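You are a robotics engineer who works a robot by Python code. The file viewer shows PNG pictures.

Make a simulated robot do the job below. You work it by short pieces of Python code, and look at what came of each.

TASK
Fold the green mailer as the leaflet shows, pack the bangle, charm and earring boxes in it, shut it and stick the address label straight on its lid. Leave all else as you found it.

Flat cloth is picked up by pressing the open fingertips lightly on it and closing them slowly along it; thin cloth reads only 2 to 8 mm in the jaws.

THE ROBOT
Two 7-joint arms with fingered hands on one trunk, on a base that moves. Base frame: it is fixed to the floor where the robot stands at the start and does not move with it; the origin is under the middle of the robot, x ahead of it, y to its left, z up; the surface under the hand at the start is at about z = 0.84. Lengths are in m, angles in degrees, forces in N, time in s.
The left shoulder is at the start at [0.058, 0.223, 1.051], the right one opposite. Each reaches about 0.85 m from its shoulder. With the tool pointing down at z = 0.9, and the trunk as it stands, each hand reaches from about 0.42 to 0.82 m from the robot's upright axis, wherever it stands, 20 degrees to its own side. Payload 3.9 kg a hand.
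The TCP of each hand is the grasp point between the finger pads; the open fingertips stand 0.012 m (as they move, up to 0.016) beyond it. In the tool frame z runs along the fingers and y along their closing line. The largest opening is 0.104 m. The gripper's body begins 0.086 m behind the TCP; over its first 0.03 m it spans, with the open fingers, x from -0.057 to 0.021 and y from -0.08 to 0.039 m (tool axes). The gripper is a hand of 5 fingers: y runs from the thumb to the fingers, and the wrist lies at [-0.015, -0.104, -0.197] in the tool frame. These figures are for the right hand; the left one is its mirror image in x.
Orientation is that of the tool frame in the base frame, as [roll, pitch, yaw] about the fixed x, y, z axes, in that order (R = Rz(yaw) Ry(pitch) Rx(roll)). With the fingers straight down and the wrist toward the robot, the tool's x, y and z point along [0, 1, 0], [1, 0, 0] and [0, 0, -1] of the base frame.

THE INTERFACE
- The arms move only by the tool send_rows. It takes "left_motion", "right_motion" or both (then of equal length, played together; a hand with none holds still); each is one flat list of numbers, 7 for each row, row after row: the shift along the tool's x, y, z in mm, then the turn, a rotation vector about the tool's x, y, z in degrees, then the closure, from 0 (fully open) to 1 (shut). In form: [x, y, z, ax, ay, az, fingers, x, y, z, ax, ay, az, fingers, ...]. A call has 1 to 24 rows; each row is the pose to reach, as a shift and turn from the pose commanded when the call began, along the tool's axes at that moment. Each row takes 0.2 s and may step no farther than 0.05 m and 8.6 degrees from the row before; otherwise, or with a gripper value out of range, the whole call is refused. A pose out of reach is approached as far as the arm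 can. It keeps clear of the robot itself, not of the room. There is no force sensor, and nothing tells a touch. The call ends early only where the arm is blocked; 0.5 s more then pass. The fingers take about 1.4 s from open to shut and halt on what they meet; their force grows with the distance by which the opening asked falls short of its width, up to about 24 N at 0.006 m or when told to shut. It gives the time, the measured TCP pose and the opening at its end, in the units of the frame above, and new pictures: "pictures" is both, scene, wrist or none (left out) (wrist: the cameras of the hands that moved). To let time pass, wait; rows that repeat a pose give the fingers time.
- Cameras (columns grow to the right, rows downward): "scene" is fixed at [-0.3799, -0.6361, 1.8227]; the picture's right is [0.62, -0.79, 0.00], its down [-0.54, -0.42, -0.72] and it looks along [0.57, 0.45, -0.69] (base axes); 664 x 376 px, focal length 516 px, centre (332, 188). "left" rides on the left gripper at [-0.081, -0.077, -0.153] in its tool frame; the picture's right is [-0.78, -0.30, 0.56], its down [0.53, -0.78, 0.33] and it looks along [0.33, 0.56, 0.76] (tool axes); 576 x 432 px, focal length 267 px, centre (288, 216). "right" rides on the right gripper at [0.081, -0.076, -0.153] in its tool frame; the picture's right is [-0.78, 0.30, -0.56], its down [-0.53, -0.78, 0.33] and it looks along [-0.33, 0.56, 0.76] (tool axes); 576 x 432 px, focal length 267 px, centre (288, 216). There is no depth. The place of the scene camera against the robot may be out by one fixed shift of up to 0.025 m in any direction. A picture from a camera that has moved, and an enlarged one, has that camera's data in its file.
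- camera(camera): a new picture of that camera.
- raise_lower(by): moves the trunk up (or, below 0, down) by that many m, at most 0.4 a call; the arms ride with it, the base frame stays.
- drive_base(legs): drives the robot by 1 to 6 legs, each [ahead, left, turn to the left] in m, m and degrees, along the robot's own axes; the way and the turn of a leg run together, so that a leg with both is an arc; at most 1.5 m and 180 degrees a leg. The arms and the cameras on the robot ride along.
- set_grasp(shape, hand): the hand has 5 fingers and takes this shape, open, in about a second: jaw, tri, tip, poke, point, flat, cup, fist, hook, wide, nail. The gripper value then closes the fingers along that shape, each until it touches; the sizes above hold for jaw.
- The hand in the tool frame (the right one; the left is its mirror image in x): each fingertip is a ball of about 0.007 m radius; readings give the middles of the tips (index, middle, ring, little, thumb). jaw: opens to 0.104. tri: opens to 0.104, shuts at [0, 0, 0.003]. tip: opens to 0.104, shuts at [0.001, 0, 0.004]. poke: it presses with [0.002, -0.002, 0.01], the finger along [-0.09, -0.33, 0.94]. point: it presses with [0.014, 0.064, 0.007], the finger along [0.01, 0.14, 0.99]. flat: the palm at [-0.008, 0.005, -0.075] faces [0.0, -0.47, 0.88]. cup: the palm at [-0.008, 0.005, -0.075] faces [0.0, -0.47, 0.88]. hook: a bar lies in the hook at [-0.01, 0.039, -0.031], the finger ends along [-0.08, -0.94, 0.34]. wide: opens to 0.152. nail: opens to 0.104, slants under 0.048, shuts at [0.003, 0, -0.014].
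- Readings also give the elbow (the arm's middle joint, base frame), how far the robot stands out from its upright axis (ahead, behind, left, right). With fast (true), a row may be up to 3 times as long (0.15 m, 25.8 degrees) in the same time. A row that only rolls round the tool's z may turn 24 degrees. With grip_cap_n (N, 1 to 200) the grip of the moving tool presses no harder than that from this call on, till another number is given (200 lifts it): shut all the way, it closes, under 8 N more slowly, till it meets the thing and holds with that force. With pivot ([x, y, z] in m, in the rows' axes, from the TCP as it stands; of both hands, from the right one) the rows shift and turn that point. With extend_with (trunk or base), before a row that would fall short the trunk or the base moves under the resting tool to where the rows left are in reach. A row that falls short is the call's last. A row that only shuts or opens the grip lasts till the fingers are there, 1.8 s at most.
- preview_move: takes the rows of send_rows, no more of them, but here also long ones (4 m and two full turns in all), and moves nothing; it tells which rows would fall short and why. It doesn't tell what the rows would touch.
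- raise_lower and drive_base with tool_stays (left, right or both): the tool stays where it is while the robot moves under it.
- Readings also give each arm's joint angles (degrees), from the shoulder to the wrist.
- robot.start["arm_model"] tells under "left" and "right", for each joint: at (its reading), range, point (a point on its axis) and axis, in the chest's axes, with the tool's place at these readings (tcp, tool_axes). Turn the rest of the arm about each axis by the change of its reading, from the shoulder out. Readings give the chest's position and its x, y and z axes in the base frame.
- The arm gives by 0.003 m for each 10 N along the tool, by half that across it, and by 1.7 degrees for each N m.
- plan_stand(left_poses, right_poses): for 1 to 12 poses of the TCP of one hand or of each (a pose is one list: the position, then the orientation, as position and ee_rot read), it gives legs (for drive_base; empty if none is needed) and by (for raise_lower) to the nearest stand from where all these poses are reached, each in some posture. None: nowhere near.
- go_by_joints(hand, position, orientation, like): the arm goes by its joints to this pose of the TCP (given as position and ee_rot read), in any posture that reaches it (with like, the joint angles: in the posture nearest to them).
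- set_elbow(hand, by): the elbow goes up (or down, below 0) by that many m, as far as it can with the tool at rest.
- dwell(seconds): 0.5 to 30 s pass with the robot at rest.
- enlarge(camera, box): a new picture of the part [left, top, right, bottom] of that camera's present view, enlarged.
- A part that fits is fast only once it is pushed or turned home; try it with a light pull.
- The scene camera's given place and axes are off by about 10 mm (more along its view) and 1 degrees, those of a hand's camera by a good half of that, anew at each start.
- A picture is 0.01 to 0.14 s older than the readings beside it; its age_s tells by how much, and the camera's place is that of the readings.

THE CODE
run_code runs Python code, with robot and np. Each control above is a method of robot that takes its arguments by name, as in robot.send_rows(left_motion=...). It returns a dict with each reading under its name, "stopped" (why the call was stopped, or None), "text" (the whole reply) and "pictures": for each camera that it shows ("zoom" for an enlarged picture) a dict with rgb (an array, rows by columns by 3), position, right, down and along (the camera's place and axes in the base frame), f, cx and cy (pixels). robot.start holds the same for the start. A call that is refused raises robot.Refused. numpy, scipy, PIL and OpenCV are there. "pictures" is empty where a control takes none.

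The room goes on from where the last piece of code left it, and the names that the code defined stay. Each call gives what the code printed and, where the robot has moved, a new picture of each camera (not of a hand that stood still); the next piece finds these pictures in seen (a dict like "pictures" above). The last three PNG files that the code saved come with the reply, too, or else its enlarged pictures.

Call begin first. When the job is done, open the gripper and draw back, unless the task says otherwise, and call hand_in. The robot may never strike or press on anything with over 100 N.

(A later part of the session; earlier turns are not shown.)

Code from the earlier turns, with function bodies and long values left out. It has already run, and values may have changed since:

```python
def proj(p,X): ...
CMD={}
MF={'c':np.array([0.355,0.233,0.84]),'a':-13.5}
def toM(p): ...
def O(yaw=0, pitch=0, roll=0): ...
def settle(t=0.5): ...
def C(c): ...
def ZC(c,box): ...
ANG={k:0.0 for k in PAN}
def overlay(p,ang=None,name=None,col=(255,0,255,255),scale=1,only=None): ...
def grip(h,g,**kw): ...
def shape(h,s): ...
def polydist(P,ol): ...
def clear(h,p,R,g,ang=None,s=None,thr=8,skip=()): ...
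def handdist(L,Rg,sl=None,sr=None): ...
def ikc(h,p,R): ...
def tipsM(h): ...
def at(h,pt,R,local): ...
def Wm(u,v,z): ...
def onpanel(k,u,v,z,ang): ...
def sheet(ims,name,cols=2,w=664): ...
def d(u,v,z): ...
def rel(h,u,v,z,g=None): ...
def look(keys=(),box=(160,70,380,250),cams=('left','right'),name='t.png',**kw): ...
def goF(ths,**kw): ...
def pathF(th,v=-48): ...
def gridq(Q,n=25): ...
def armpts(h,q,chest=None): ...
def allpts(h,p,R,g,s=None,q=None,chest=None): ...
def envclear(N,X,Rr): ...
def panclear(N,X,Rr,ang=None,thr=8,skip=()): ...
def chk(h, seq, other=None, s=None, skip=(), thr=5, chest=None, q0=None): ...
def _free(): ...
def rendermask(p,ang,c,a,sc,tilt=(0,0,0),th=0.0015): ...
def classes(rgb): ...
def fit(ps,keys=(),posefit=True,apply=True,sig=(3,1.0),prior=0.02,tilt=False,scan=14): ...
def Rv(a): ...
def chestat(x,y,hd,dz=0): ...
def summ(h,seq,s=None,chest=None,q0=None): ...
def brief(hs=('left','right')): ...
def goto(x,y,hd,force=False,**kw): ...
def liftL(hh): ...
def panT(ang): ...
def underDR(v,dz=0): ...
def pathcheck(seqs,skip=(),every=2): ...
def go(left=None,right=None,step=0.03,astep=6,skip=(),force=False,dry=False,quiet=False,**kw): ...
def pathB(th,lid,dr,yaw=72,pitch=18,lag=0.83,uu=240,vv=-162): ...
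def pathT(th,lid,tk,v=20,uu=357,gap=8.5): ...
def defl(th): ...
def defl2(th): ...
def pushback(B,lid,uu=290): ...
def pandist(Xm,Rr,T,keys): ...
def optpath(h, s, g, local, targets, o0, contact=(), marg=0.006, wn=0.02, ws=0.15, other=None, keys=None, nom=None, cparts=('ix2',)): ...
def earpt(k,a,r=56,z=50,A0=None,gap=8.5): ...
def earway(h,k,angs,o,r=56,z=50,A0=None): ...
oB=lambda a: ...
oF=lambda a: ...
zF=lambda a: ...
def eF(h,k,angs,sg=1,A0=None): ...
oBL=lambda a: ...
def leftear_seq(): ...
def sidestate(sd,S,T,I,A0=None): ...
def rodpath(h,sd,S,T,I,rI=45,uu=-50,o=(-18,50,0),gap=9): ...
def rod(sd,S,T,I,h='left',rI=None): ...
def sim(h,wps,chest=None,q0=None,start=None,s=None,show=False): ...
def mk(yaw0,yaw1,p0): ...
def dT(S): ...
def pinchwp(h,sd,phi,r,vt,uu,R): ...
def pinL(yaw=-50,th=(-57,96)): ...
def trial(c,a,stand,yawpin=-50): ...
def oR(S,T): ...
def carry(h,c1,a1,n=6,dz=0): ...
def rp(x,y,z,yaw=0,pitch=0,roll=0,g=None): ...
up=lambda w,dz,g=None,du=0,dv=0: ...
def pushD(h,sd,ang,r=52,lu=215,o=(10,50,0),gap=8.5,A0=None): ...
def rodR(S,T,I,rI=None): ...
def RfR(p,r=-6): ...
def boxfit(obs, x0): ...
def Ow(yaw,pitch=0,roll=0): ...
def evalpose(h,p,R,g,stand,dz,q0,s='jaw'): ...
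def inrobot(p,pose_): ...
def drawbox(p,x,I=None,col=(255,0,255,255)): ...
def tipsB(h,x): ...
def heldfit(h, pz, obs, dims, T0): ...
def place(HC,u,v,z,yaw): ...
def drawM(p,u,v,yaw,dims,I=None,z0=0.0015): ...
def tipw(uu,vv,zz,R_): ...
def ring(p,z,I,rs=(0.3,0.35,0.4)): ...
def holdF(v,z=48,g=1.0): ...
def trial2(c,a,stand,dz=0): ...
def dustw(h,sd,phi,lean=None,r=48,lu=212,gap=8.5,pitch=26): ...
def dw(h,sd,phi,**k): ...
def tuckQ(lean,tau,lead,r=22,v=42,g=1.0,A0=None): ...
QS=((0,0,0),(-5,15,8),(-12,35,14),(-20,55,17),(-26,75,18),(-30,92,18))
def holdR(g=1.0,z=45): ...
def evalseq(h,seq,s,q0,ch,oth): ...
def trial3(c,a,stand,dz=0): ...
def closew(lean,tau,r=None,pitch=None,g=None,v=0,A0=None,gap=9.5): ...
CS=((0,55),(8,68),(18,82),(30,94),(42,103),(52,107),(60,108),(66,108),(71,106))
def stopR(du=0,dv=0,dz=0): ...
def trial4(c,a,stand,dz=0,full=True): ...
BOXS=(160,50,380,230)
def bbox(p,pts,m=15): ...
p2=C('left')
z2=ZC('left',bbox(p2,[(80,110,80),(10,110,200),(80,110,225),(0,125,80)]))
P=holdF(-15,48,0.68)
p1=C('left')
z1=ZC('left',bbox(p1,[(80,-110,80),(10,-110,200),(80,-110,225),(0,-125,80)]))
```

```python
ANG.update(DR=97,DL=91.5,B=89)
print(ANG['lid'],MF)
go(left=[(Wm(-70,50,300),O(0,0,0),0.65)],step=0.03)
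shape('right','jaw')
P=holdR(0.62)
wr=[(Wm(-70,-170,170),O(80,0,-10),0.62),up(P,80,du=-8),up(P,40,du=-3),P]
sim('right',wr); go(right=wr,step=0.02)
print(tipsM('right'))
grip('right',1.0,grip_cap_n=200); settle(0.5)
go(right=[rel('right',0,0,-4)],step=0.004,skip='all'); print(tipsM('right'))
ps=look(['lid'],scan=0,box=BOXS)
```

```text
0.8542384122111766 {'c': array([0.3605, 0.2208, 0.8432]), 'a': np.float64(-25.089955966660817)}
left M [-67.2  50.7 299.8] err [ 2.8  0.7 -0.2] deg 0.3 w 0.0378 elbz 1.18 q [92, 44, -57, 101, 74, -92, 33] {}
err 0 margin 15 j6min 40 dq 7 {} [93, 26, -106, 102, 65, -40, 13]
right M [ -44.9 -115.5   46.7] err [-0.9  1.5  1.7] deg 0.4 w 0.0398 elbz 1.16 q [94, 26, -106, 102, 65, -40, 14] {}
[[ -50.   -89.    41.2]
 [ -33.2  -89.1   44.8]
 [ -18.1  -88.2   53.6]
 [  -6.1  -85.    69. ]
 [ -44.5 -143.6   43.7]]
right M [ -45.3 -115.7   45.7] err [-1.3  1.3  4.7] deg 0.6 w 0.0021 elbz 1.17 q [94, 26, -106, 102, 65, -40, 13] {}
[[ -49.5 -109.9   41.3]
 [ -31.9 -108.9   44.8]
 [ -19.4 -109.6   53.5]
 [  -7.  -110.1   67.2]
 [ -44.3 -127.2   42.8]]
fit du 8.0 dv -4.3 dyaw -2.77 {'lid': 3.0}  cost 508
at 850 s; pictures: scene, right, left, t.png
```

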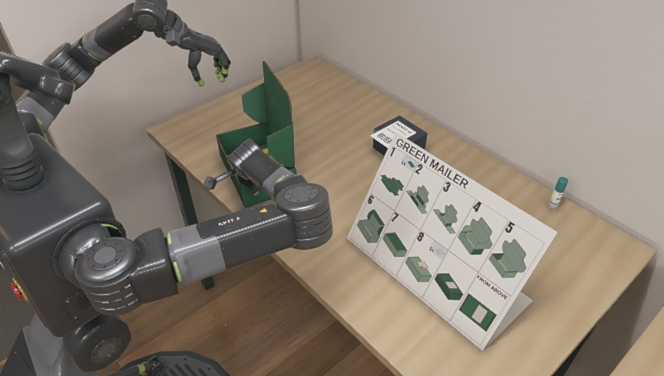

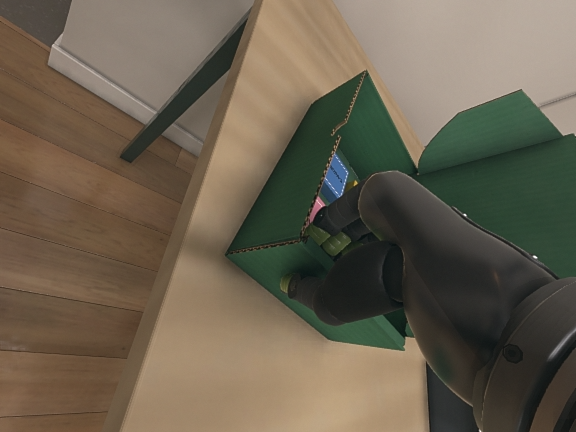

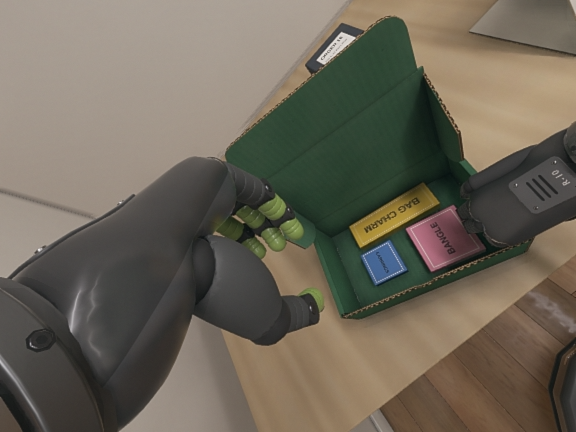

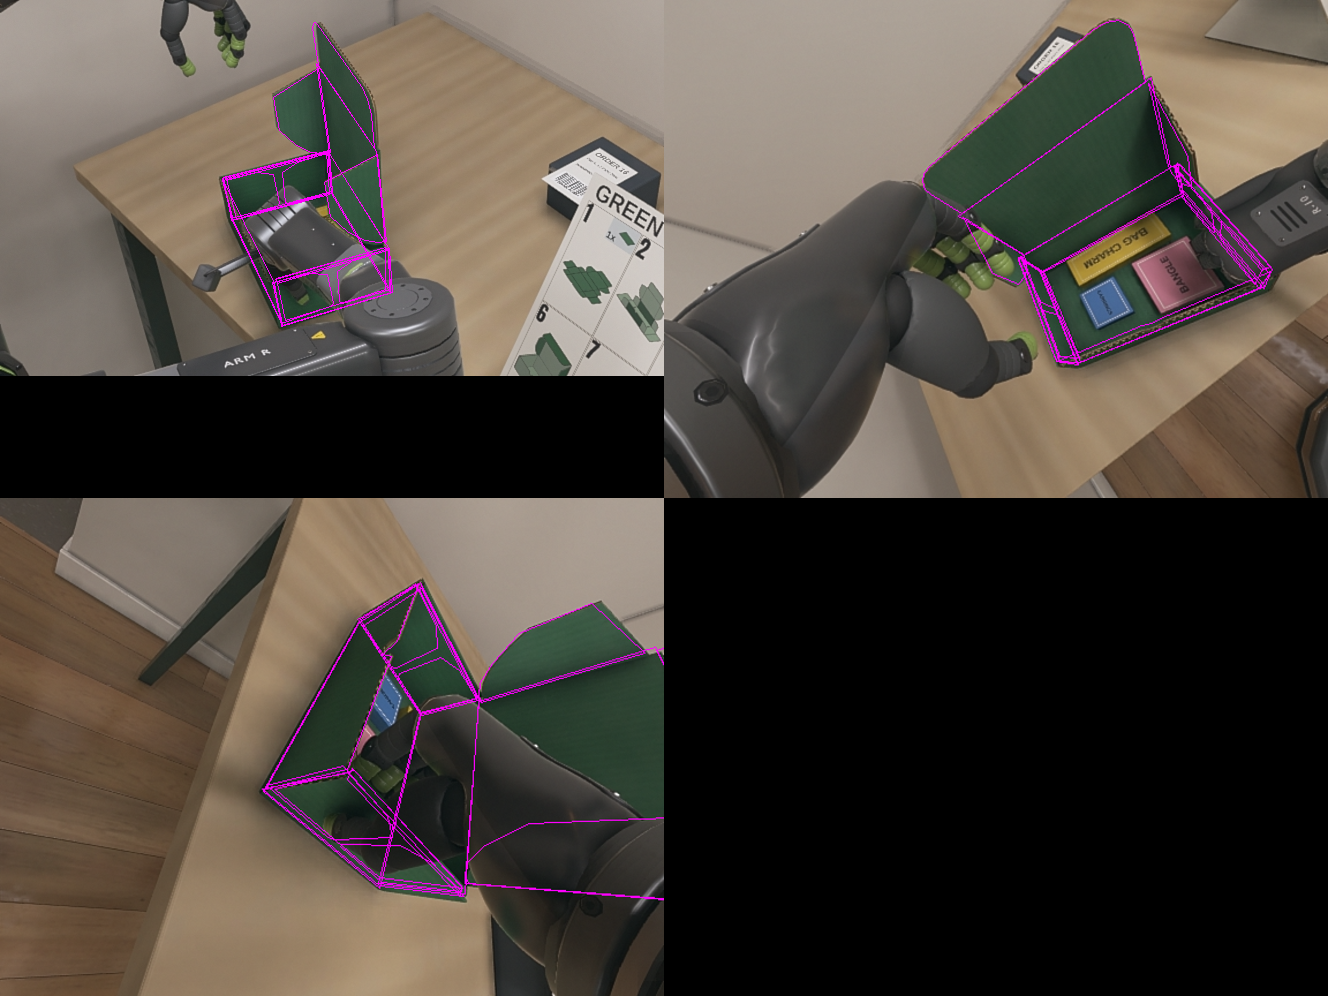

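```python
import inspect
print(brief() if callable(brief) else None)
print(QS);print(CS);print(ANG,MF)
```

```text
left M [-77.9  51.  299.4] err [ 2.7  0.6 -0.6] deg 0.2 w 0.0378 elbz 1.18 q [92, 44, -57, 101, 74, -92, 33] {}
right M [ -47.8 -113.9   45.7] err [-1.3  1.2  4.7] deg 0.6 w 0.0021 elbz 1.17 q [94, 26, -106, 102, 65, -40, 13] {}
None
((0, 0, 0), (-5, 15, 8), (-12, 35, 14), (-20, 55, 17), (-26, 75, 18), (-30, 92, 18))
((0, 55), (8, 68), (18, 82), (30, 94), (42, 103), (52, 107), (60, 108), (66, 108), (71, 106))
{'base': 0.0, 'F': np.float64(87.48182503533705), 'B': 89, 'lid': np.float64(2.992520375509365), 'tuck': 0, 'eFL': 90, 'eBL': 90, 'SL': 90, 'TL': 90, 'IL': 90, 'DL': 91.5, 'eFR': 89, 'eBR': 90, 'SR': 90, 'TR': 90, 'IR': 90, 'DR': 97, 'rx': 0, 'ry': 0, 'dz': 0} {'c': array([0.366 , 0.2135, 0.8432]), 'a': np.float64(-27.86340358563184)}
at 850 s; pictures: none, as the robot has not moved
```

```python
ps=look(None,box=(160,20,400,230))
sheet([C('scene')],'s.png')
for s in QS:
    p,R,g,A=tuckQ(*s,v=48); print(s,np.round(toM(p)*1000,1))
```

```text
Traceback (most recent call last):
  File "code208", line 2, in <module>
    sheet([C('scene')],'s.png')
    ~~~~~^^^^^^^^^^^^^^^^^^^^^^
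  File "code28", line 6, in sheet
    I=I if isinstance(I,Image.Image) else Image.fromarray(I); T.append(I.resize((w,int(I.height*w/I.width)),Image.BICUBIC))
                                          ~~~~~~~~~~~~~~~^^^
AttributeError: 'dict' object has no attribute '__array_interface__'
at 850 s; pictures: t.png
```

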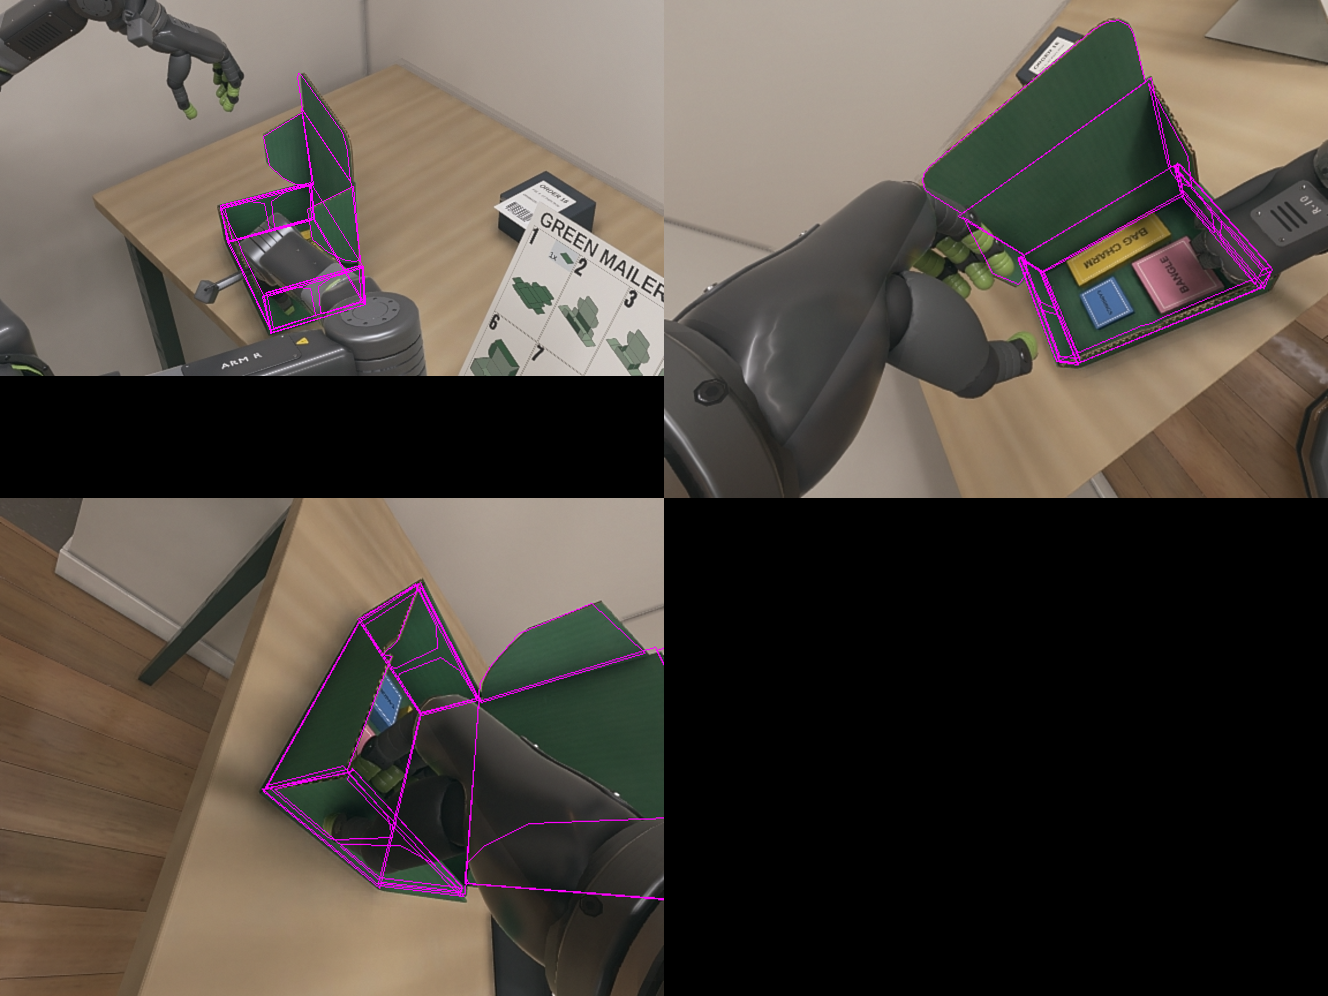

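```python
for s in QS:
    p,R,g,A=tuckQ(*s,v=48); print(s,np.round(toM(p)*1000,1), np.round(onpanel('tuck',306,48,0,A),1), np.round(onpanel('tuck',380,48,0,A),1))
w0=tuckQ(0,0,0,v=48,g=0.65)[:3]
path=[(Wm(-75,50,335),O(0,0,0),0.65),up(w0,85),w0]
print(go(left=path,dry=True))
```

```text
(0, 0, 0) [ 78.4  48.  254.5] [ 78.4  48.  229. ] [ 78.4  48.  303. ]
(-5, 15, 8) [ 86.6  48.  253.4] [ 91.5  48.  228.4] [ 78.6  48.  301.3]
(-12, 35, 14) [ 98.9  48.  248.8] [109.6  48.  225.7] [ 80.7  48.  293.8]
(-20, 55, 17) [114.3  48.  240.1] [129.7  48.  219.9] [ 87.2  48.  280.6]
(-26, 75, 18) [124.3  48.  229.6] [144.1  48.  213.8] [ 88.3  48.  262.4]
(-30, 92, 18) [130.5  48.  219.8] [153.4  48.  208.9] [ 88.   48.  243.6]
True
at 850 s; pictures: none, as the robot has not moved
```

```python
go(left=[(Wm(-60,50,335),O(0,0,0),0.65),up(w0,70)])
ps=look(None,box=(200,0,360,130))
```

```text
left M [ 79.1  46.9 325.5] err [ 0.8 -1.1  1. ] deg 0.0 w 0.0378 elbz 1.22 q [100, 18, -60, 54, 68, -84, 11] {}
at 852 s; pictures: scene, left, t.png
```

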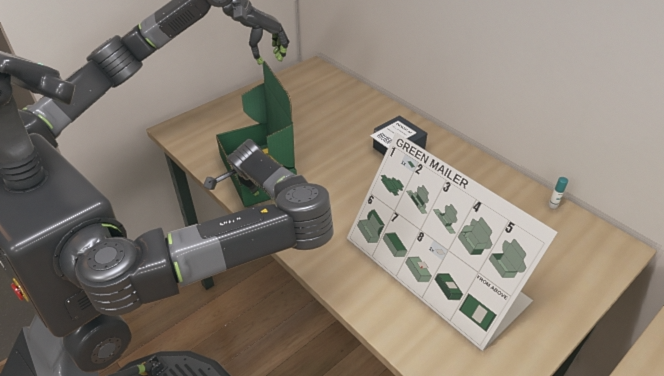

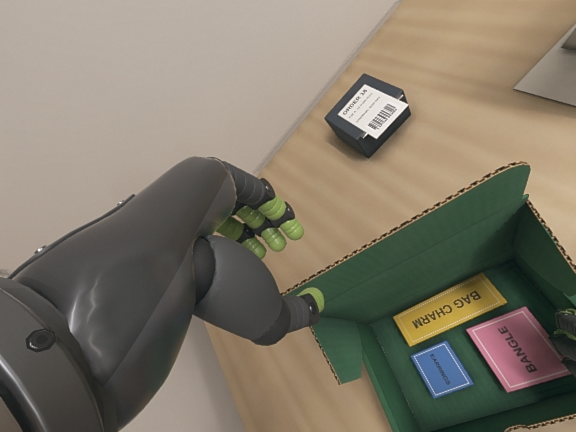

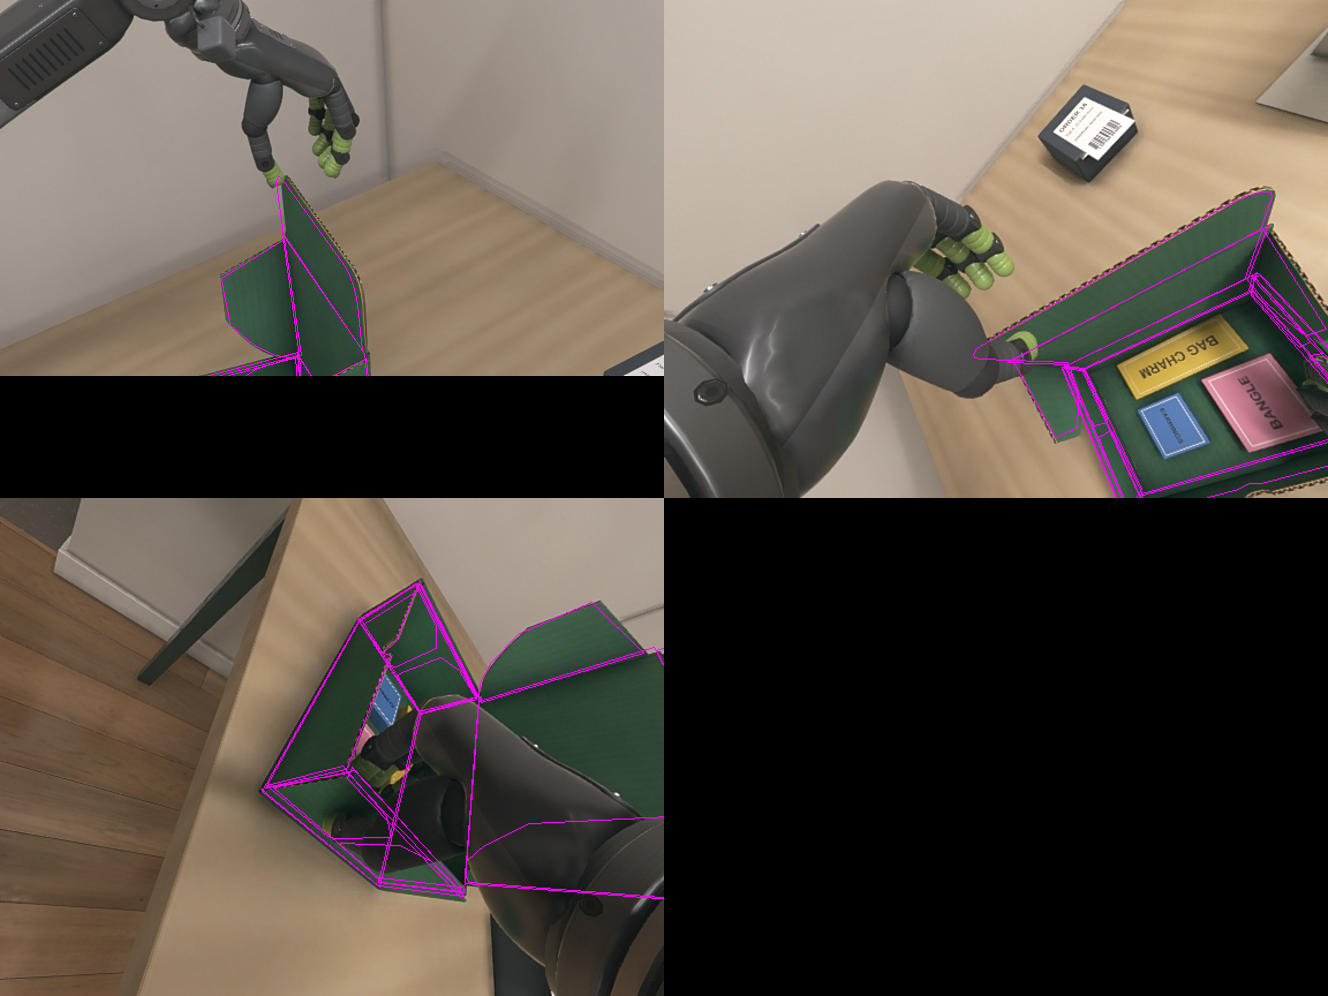

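```python
go(left=[up(w0,0,du=1.5)],step=0.02)
grip('left',1.0); brief(); print(tipsM('left'))
ps=look(None,box=(200,0,360,130))
```

```text
left M [ 79.6  49.9 253.4] err [-0.3  1.9 -1.1] deg 0.1 w 0.0378 elbz 1.18 q [93, 22, -63, 62, 67, -78, 14] {}
left M [ 79.7  50.4 254. ] err [-0.2  2.4 -0.5] deg 0.4 w 0.0 elbz 1.18 q [93, 22, -62, 62, 67, -78, 14] {}
right M [ -48.2 -114.5   46.5] err [-1.7  0.6  5.5] deg 0.6 w 0.0023 elbz 1.17 q [94, 26, -106, 102, 65, -40, 14] {}
[[ 83.   43.5 250.2]
 [ 84.4  60.7 252. ]
 [ 83.5  77.9 253.5]
 [ 84.1  93.3 265.9]
 [ 71.8  50.  250.6]]
at 856 s; pictures: scene, left, t.png
```

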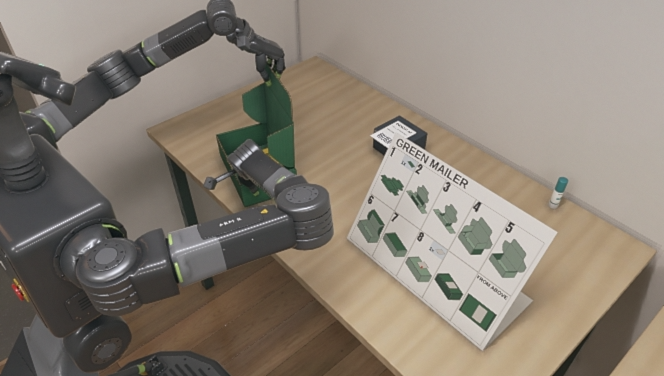

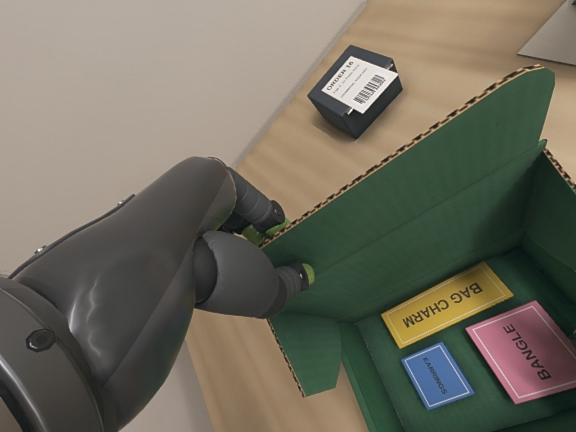

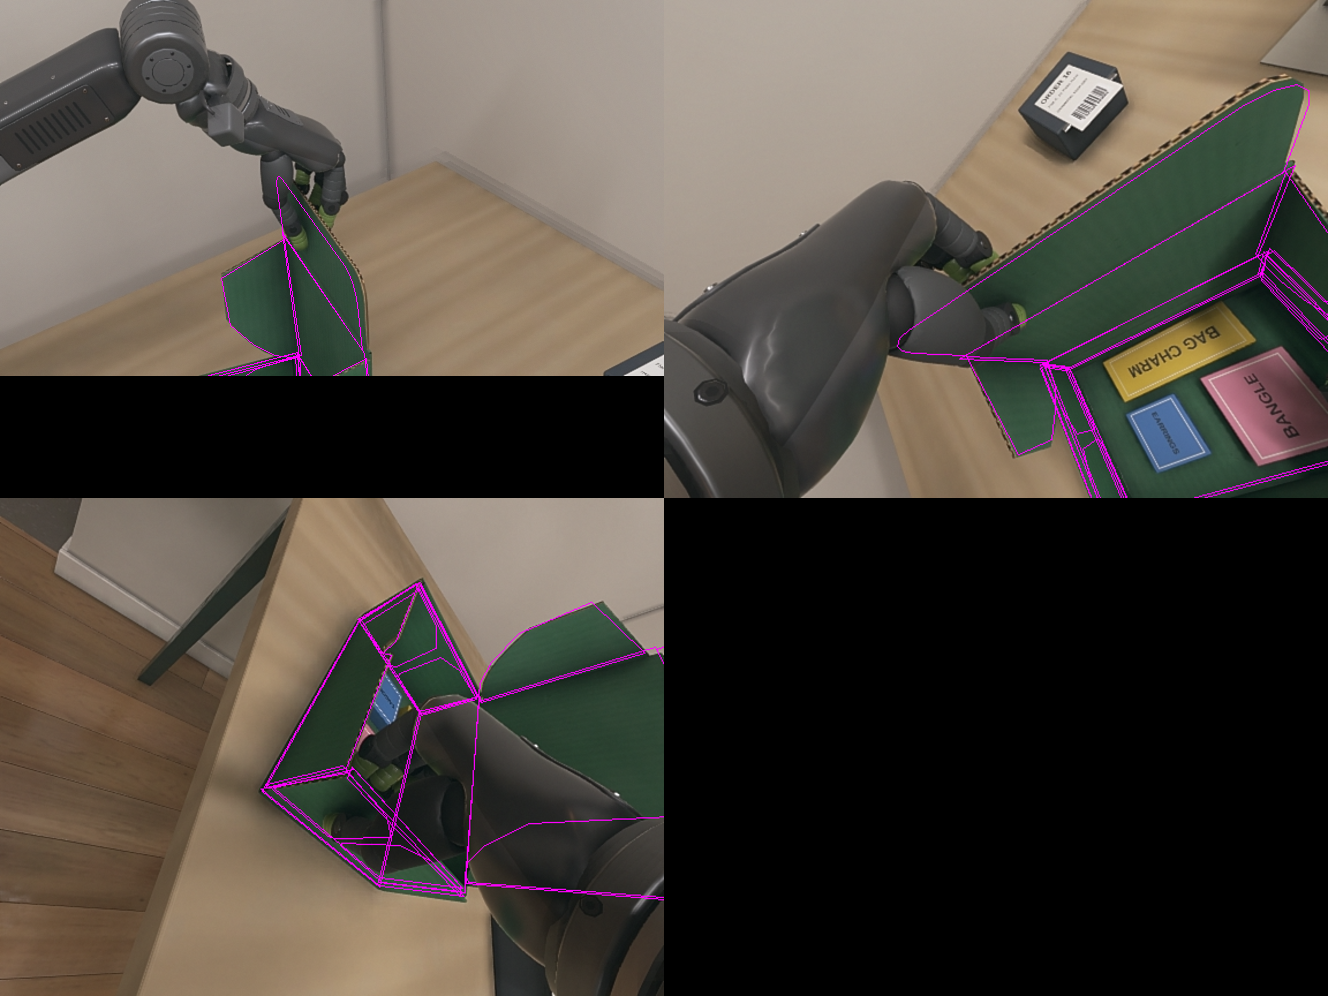

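```python
def qsteps(S,n=2):
    out=[]
    for a,b in zip(S[:-1],S[1:]):
        for t in np.linspace(0,1,n+1)[1:]:
            out.append(tuple(np.array(a)*(1-t)+np.array(b)*t))
    return out
ws=[tuckQ(*s,v=48)[:3] for s in qsteps(QS[:4])]
go(left=ws,step=0.015,astep=4,skip='all')
ANG['lid']=-20+1; ANG['tuck']=55
print(tipsM('left')); brief()
ps=look(['lid','tuck','B'],box=(180,20,400,200))
```

```text
left M [114.5  50.  239.5] err [ 0.2  2.  -0.6] deg 1.2 w 0.0 elbz 1.04 q [63, 34, -51, 91, 17, -30, 43] {}
[[119.3  47.6 240.6]
 [120.7  59.9 240.5]
 [117.6  77.  243.3]
 [111.2  94.1 252.1]
 [111.6  51.5 230.9]]
left M [114.5  50.  239.5] err [ 0.2  2.  -0.6] deg 1.2 w 0.0 elbz 1.04 q [63, 34, -51, 91, 17, -30, 43] {}
right M [ -48.5 -114.2   46.3] err [-1.9  0.9  5.3] deg 0.7 w 0.0023 elbz 1.17 q [94, 26, -107, 102, 65, -40, 14] {}
fit du 0.6 dv 0.0 dyaw 0.04 {'lid': -24.1, 'tuck': 61.4, 'B': 92.2}  cost 315
at 860 s; pictures: scene, left, t.png
```

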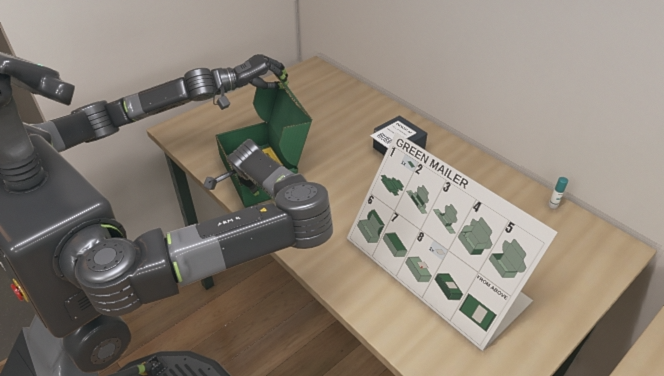

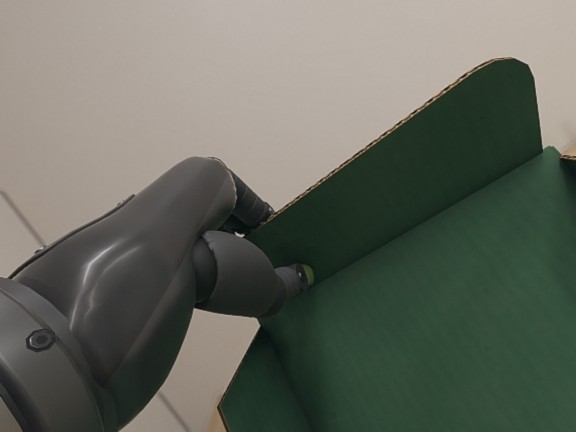

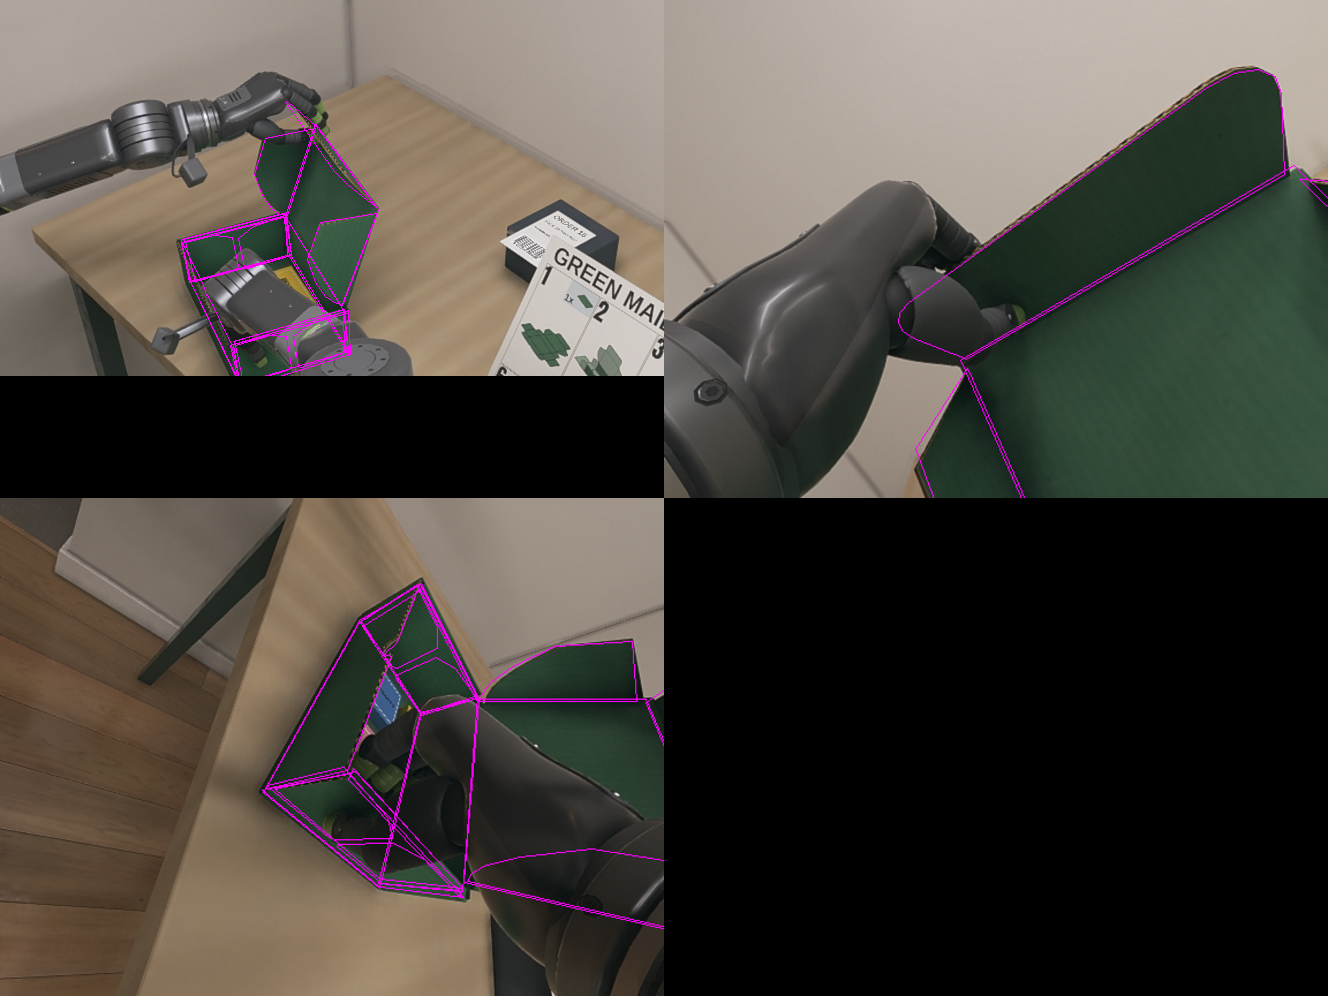

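```python
ANG['B']=89
ws=[tuckQ(*s,v=48)[:3] for s in qsteps(QS[3:5])]
go(left=ws,step=0.015,astep=3,skip='all')
ANG['lid']=-26+1; ANG['tuck']=80
print(tipsM('left')); brief()
ps=look(['lid','tuck'],box=(180,20,400,200),box_=None) if False else look(['lid','tuck'],box=(180,20,400,200))
ws=[tuckQ(*s,v=48)[:3] for s in qsteps(QS[4:6],3)]
sim('left',ws,show=True)
go(left=ws,dry=True,skip='all')
```

```text
left M [123.2  47.2 230.2] err [-1.1 -0.8  0.6] deg 1.3 w 0.0 elbz 0.96 q [48, 24, -35, 86, -6, -12, 46] {}
[[128.8  41.5 232.1]
 [128.7  58.1 234.1]
 [126.3  75.2 235. ]
 [116.4  89.7 241.4]
 [122.6  48.8 221.1]]
left M [123.2  47.2 230.2] err [-1.1 -0.8  0.6] deg 1.3 w 0.0 elbz 0.96 q [48, 24, -35, 86, -6, -12, 46] {}
right M [ -48.9 -114.    46.5] err [-1.7  1.1  5.5] deg 0.7 w 0.0016 elbz 1.17 q [94, 26, -107, 102, 65, -40, 14] {}
fit du -0.4 dv 0.1 dyaw -0.17 {'lid': -25.2, 'tuck': 82.7}  cost 467
[126, 48, 226] [43, 18, -28, 83, -11, -5, 43]
[128, 48, 223] [40, 14, -22, 80, -14, 2, 40]
[131, 48, 220] [39, 9, -18, 77, -15, 10, 36]
err 0 margin 32 j6min 2 dq 8 {} [39, 9, -18, 77, -15, 10, 36]
at 862 s; pictures: scene, left, t.png
```

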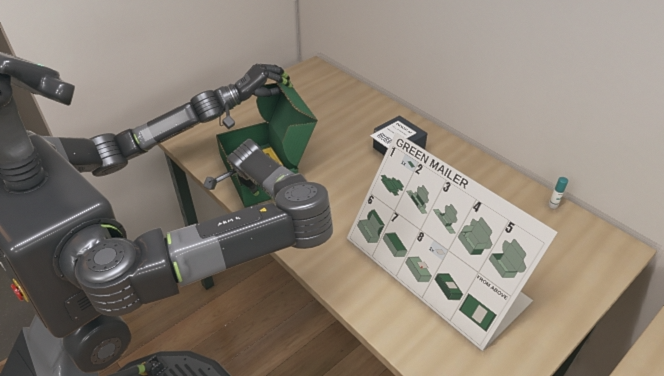

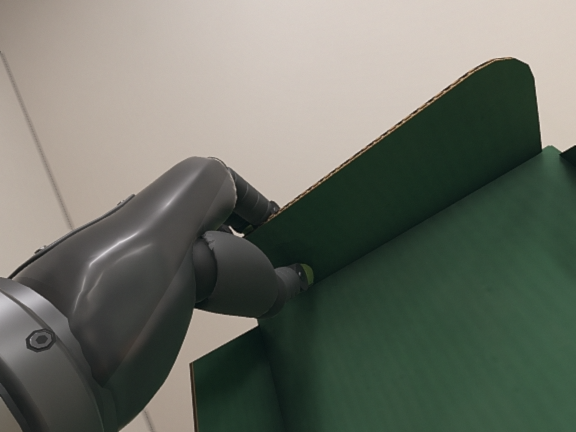

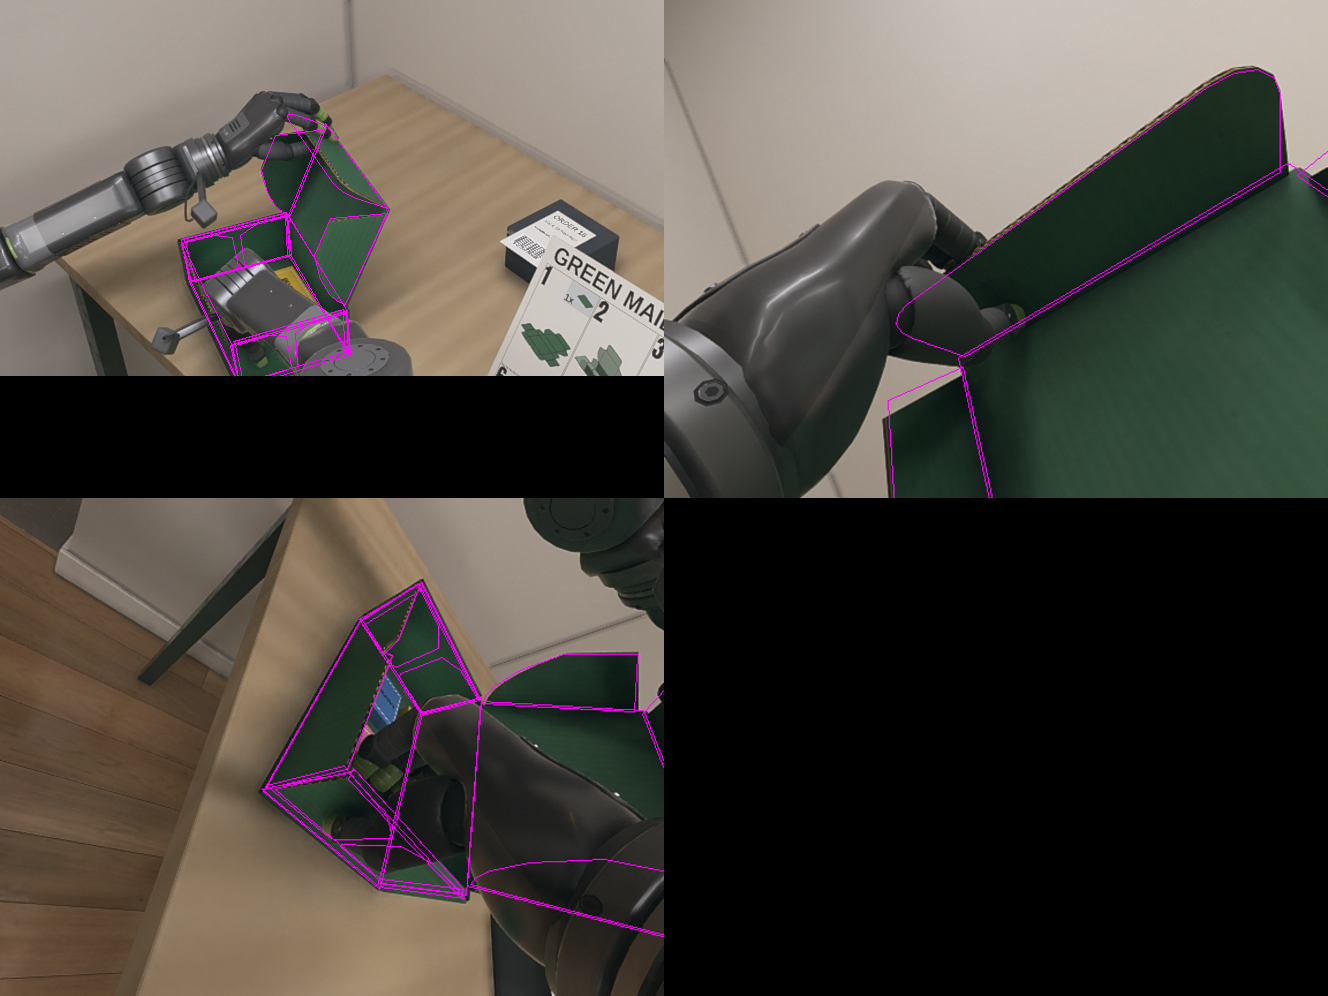

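```python
ws=[tuckQ(*s,v=48)[:3] for s in qsteps([QS[4],(-30,91,18)],4)]
go(left=ws,step=0.015,astep=3,skip='all')
ANG['lid']=-30+1; ANG['tuck']=98
print(tipsM('left')); brief()
ps=look(['lid','tuck'],box=(180,20,400,200))
```

```text
left M [130.3  47.9 220.2] err [-0.4 -0.1 -0. ] deg 1.1 w 0.0 elbz 0.92 q [40, 11, -20, 78, -16, 8, 39] {}
[[135.4  42.2 223.3]
 [134.9  58.4 224.4]
 [132.2  75.9 225.4]
 [120.3  91.2 230. ]
 [132.7  47.1 210.9]]
left M [130.3  47.9 220.2] err [-0.4 -0.1 -0. ] deg 1.1 w 0.0 elbz 0.92 q [40, 11, -20, 78, -16, 8, 39] {}
right M [ -48.  -114.4   46.5] err [-1.5  0.9  5.5] deg 0.7 w 0.0015 elbz 1.17 q [94, 26, -107, 102, 65, -40, 14] {}
fit du 0.1 dv -1.2 dyaw -0.03 {'lid': -27.8, 'tuck': 98.1}  cost 533
at 863 s; pictures: scene, left, t.png
```

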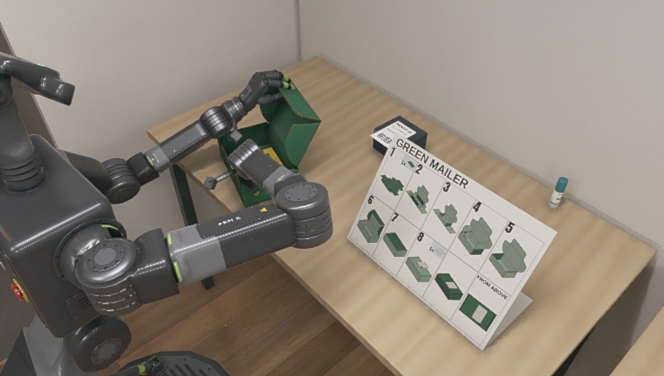

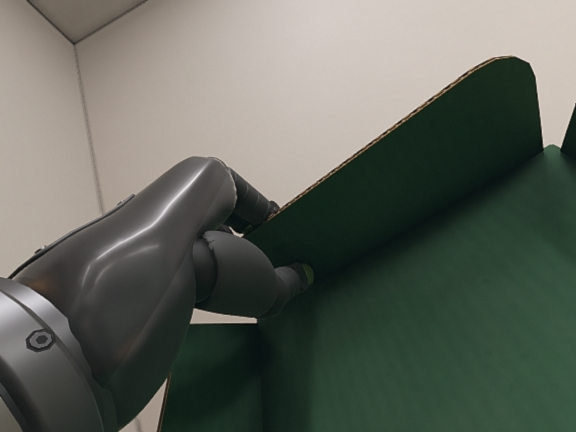

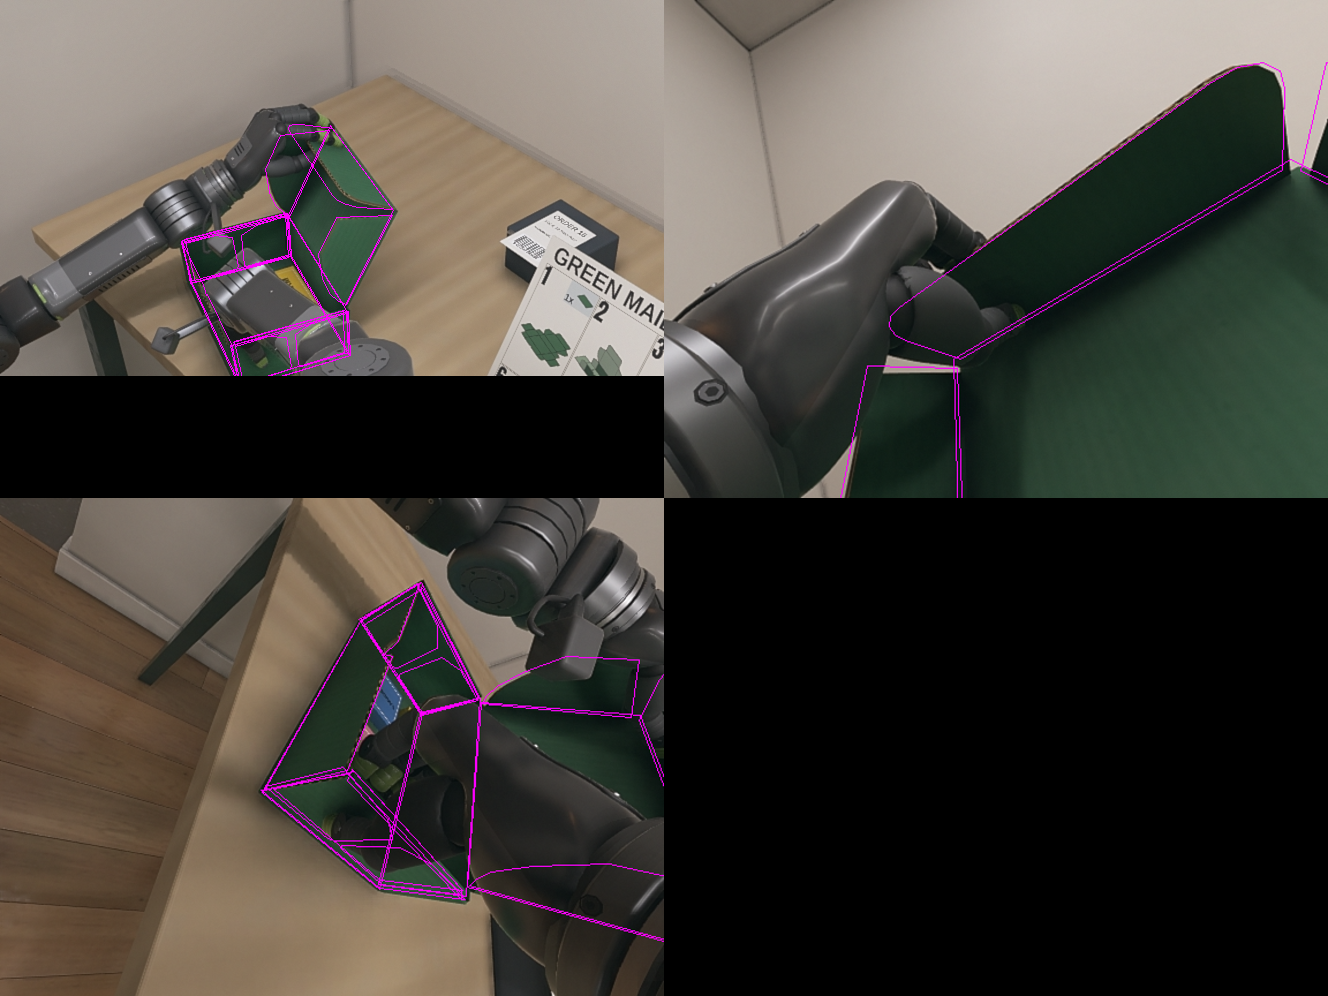

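```python
ws=[tuckQ(*s,v=48)[:3] for s in qsteps([(-30,91,18),(-24,74,14),(-14,60,6),(0,54,0)],3)]
sim('left',ws,show=True)
go(left=ws,step=0.015,astep=3,skip='all')
grip('left',0.6)
ANG['lid']=1; ANG['tuck']=55
print(tipsM('left')); brief()
ps=look(['lid','tuck'],box=(180,20,400,200))
```

```text
[127, 48, 224] [41, 15, -24, 82, -14, -1, 42]
[123, 48, 228] [44, 21, -30, 86, -9, -9, 44]
[119, 48, 232] [48, 25, -36, 88, -2, -16, 44]
[112, 48, 236] [52, 29, -40, 91, 4, -22, 44]
[104, 48, 239] [55, 32, -44, 94, 10, -27, 43]
[96, 48, 242] [58, 35, -46, 96, 16, -32, 42]
[83, 48, 244] [56, 36, -45, 99, 15, -33, 43]
[71, 48, 244] [54, 38, -44, 102, 14, -33, 44]
[58, 48, 244] [52, 39, -43, 105, 13, -33, 45]
err 0 margin 38 j6min 1 dq 9 {} [52, 39, -43, 105, 13, -33, 45]
left M [ 59.4  50.7 245.5] err [1.7 2.7 1.5] deg 0.3 w 0.0 elbz 1.02 q [56, 41, -47, 104, 10, -32, 50] {}
[[ 79.6  43.6 266.4]
 [ 79.3  60.8 266.3]
 [ 76.2  77.4 268.5]
 [ 67.4  92.7 276.8]
 [ 44.6  49.9 221. ]]
left M [ 59.7  50.3 245.7] err [2.  2.3 1.7] deg 0.3 w 0.0408 elbz 1.02 q [56, 41, -47, 104, 10, -33, 51] {}
right M [ -47.8 -113.3   46.3] err [-1.2  0.8  5.3] deg 0.7 w 0.0015 elbz 1.17 q [94, 26, -107, 102, 65, -40, 14] {}
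fit du 2.8 dv -1.3 dyaw -0.86 {'lid': -5.0, 'tuck': 61.5}  cost 301
at 868 s; pictures: scene, left, t.png
```

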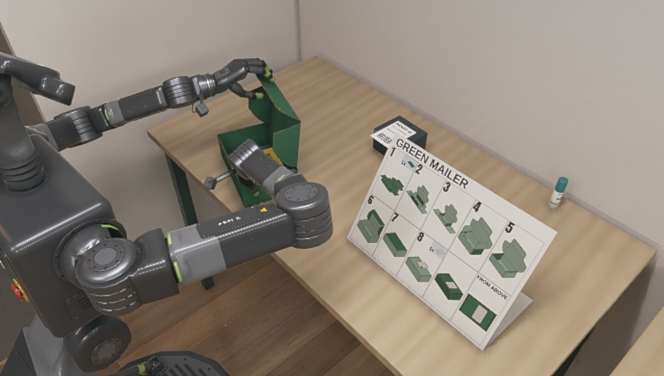

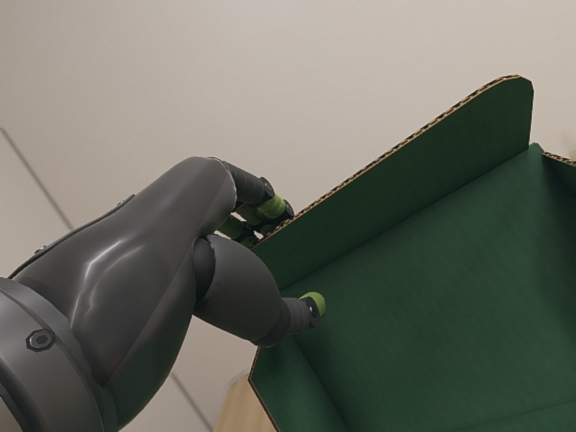

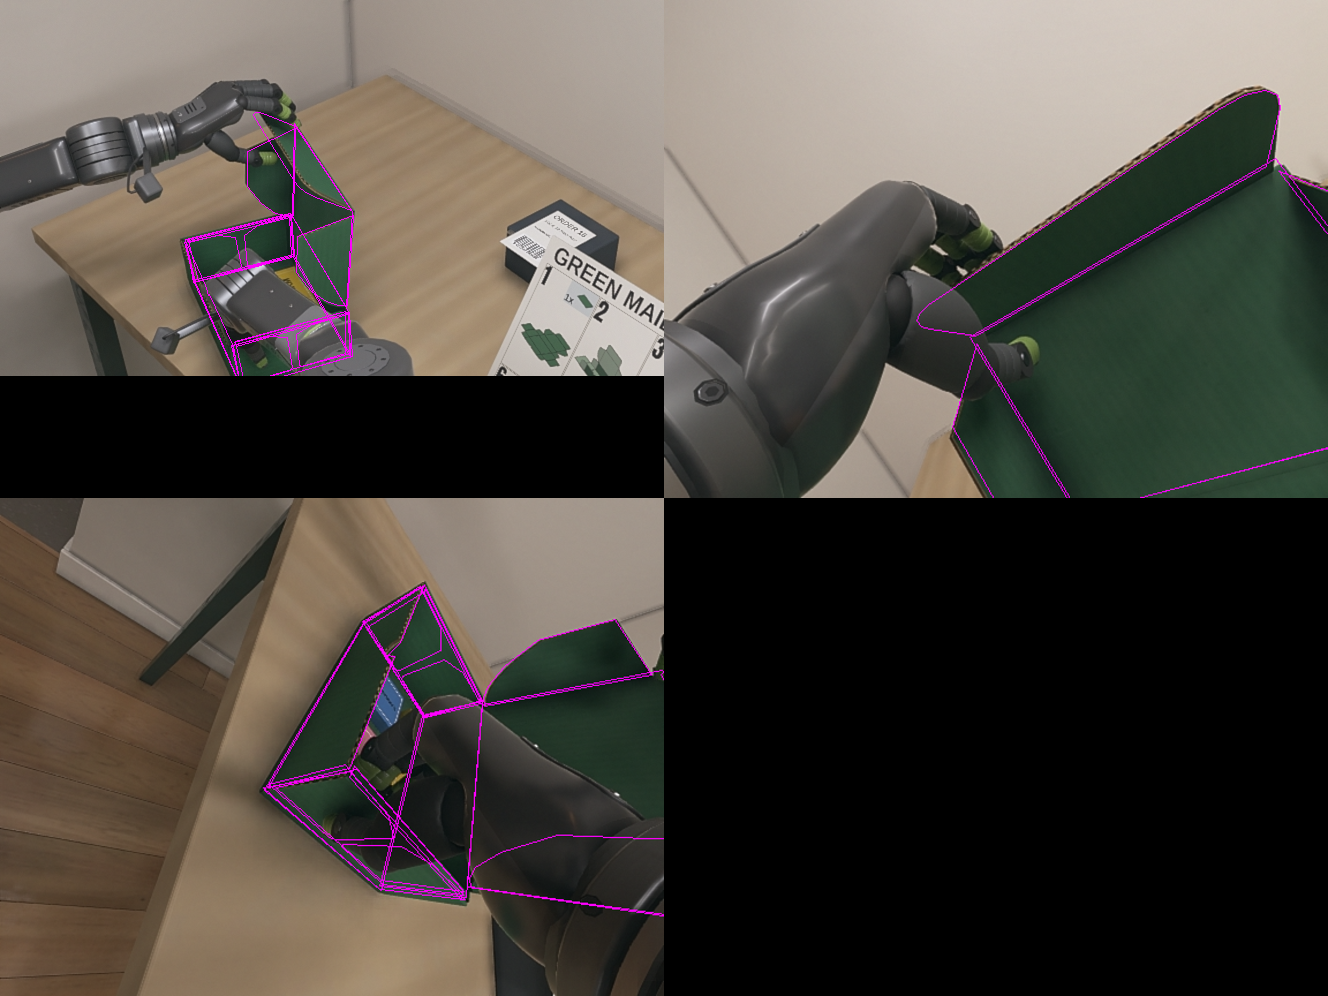

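```python
p,R=CMD['left']
go(left=[(p-R[:,2]*0.075,R,0.6),(p-R[:,2]*0.10+np.array([0,0,0.03]),O(0,30,0),0.6)],skip=('tuck',))
ps=look(['lid','tuck','B','DL','DR'],box=(180,20,400,200))
print(ANG,MF)
```

```text
left M [-26.9  50.  332.7] err [-0.1  1.2 -0.1] deg 0.3 w 0.0413 elbz 1.14 q [84, 49, -53, 110, 57, -64, 35] {}
fit du 0.9 dv -0.6 dyaw -0.58 {'lid': -6.3, 'tuck': 57.7, 'B': 90.1, 'DL': 93.0, 'DR': 96.6}  cost 675
{'base': 0.0, 'F': np.float64(87.48182503533705), 'B': np.float64(90.06695140171983), 'lid': np.float64(-6.319371801865057), 'tuck': np.float64(57.655805249044704), 'eFL': 90, 'eBL': 90, 'SL': 90, 'TL': 90, 'IL': 90, 'DL': np.float64(93.03132055987312), 'eFR': 89, 'eBR': 90, 'SR': 90, 'TR': 90, 'IR': 90, 'DR': np.float64(96.5882938920641), 'rx': 0, 'ry': 0, 'dz': 0} {'c': array([0.3682, 0.2089, 0.8432]), 'a': np.float64(-29.466500815354497)}
at 870 s; pictures: scene, left, t.png
```

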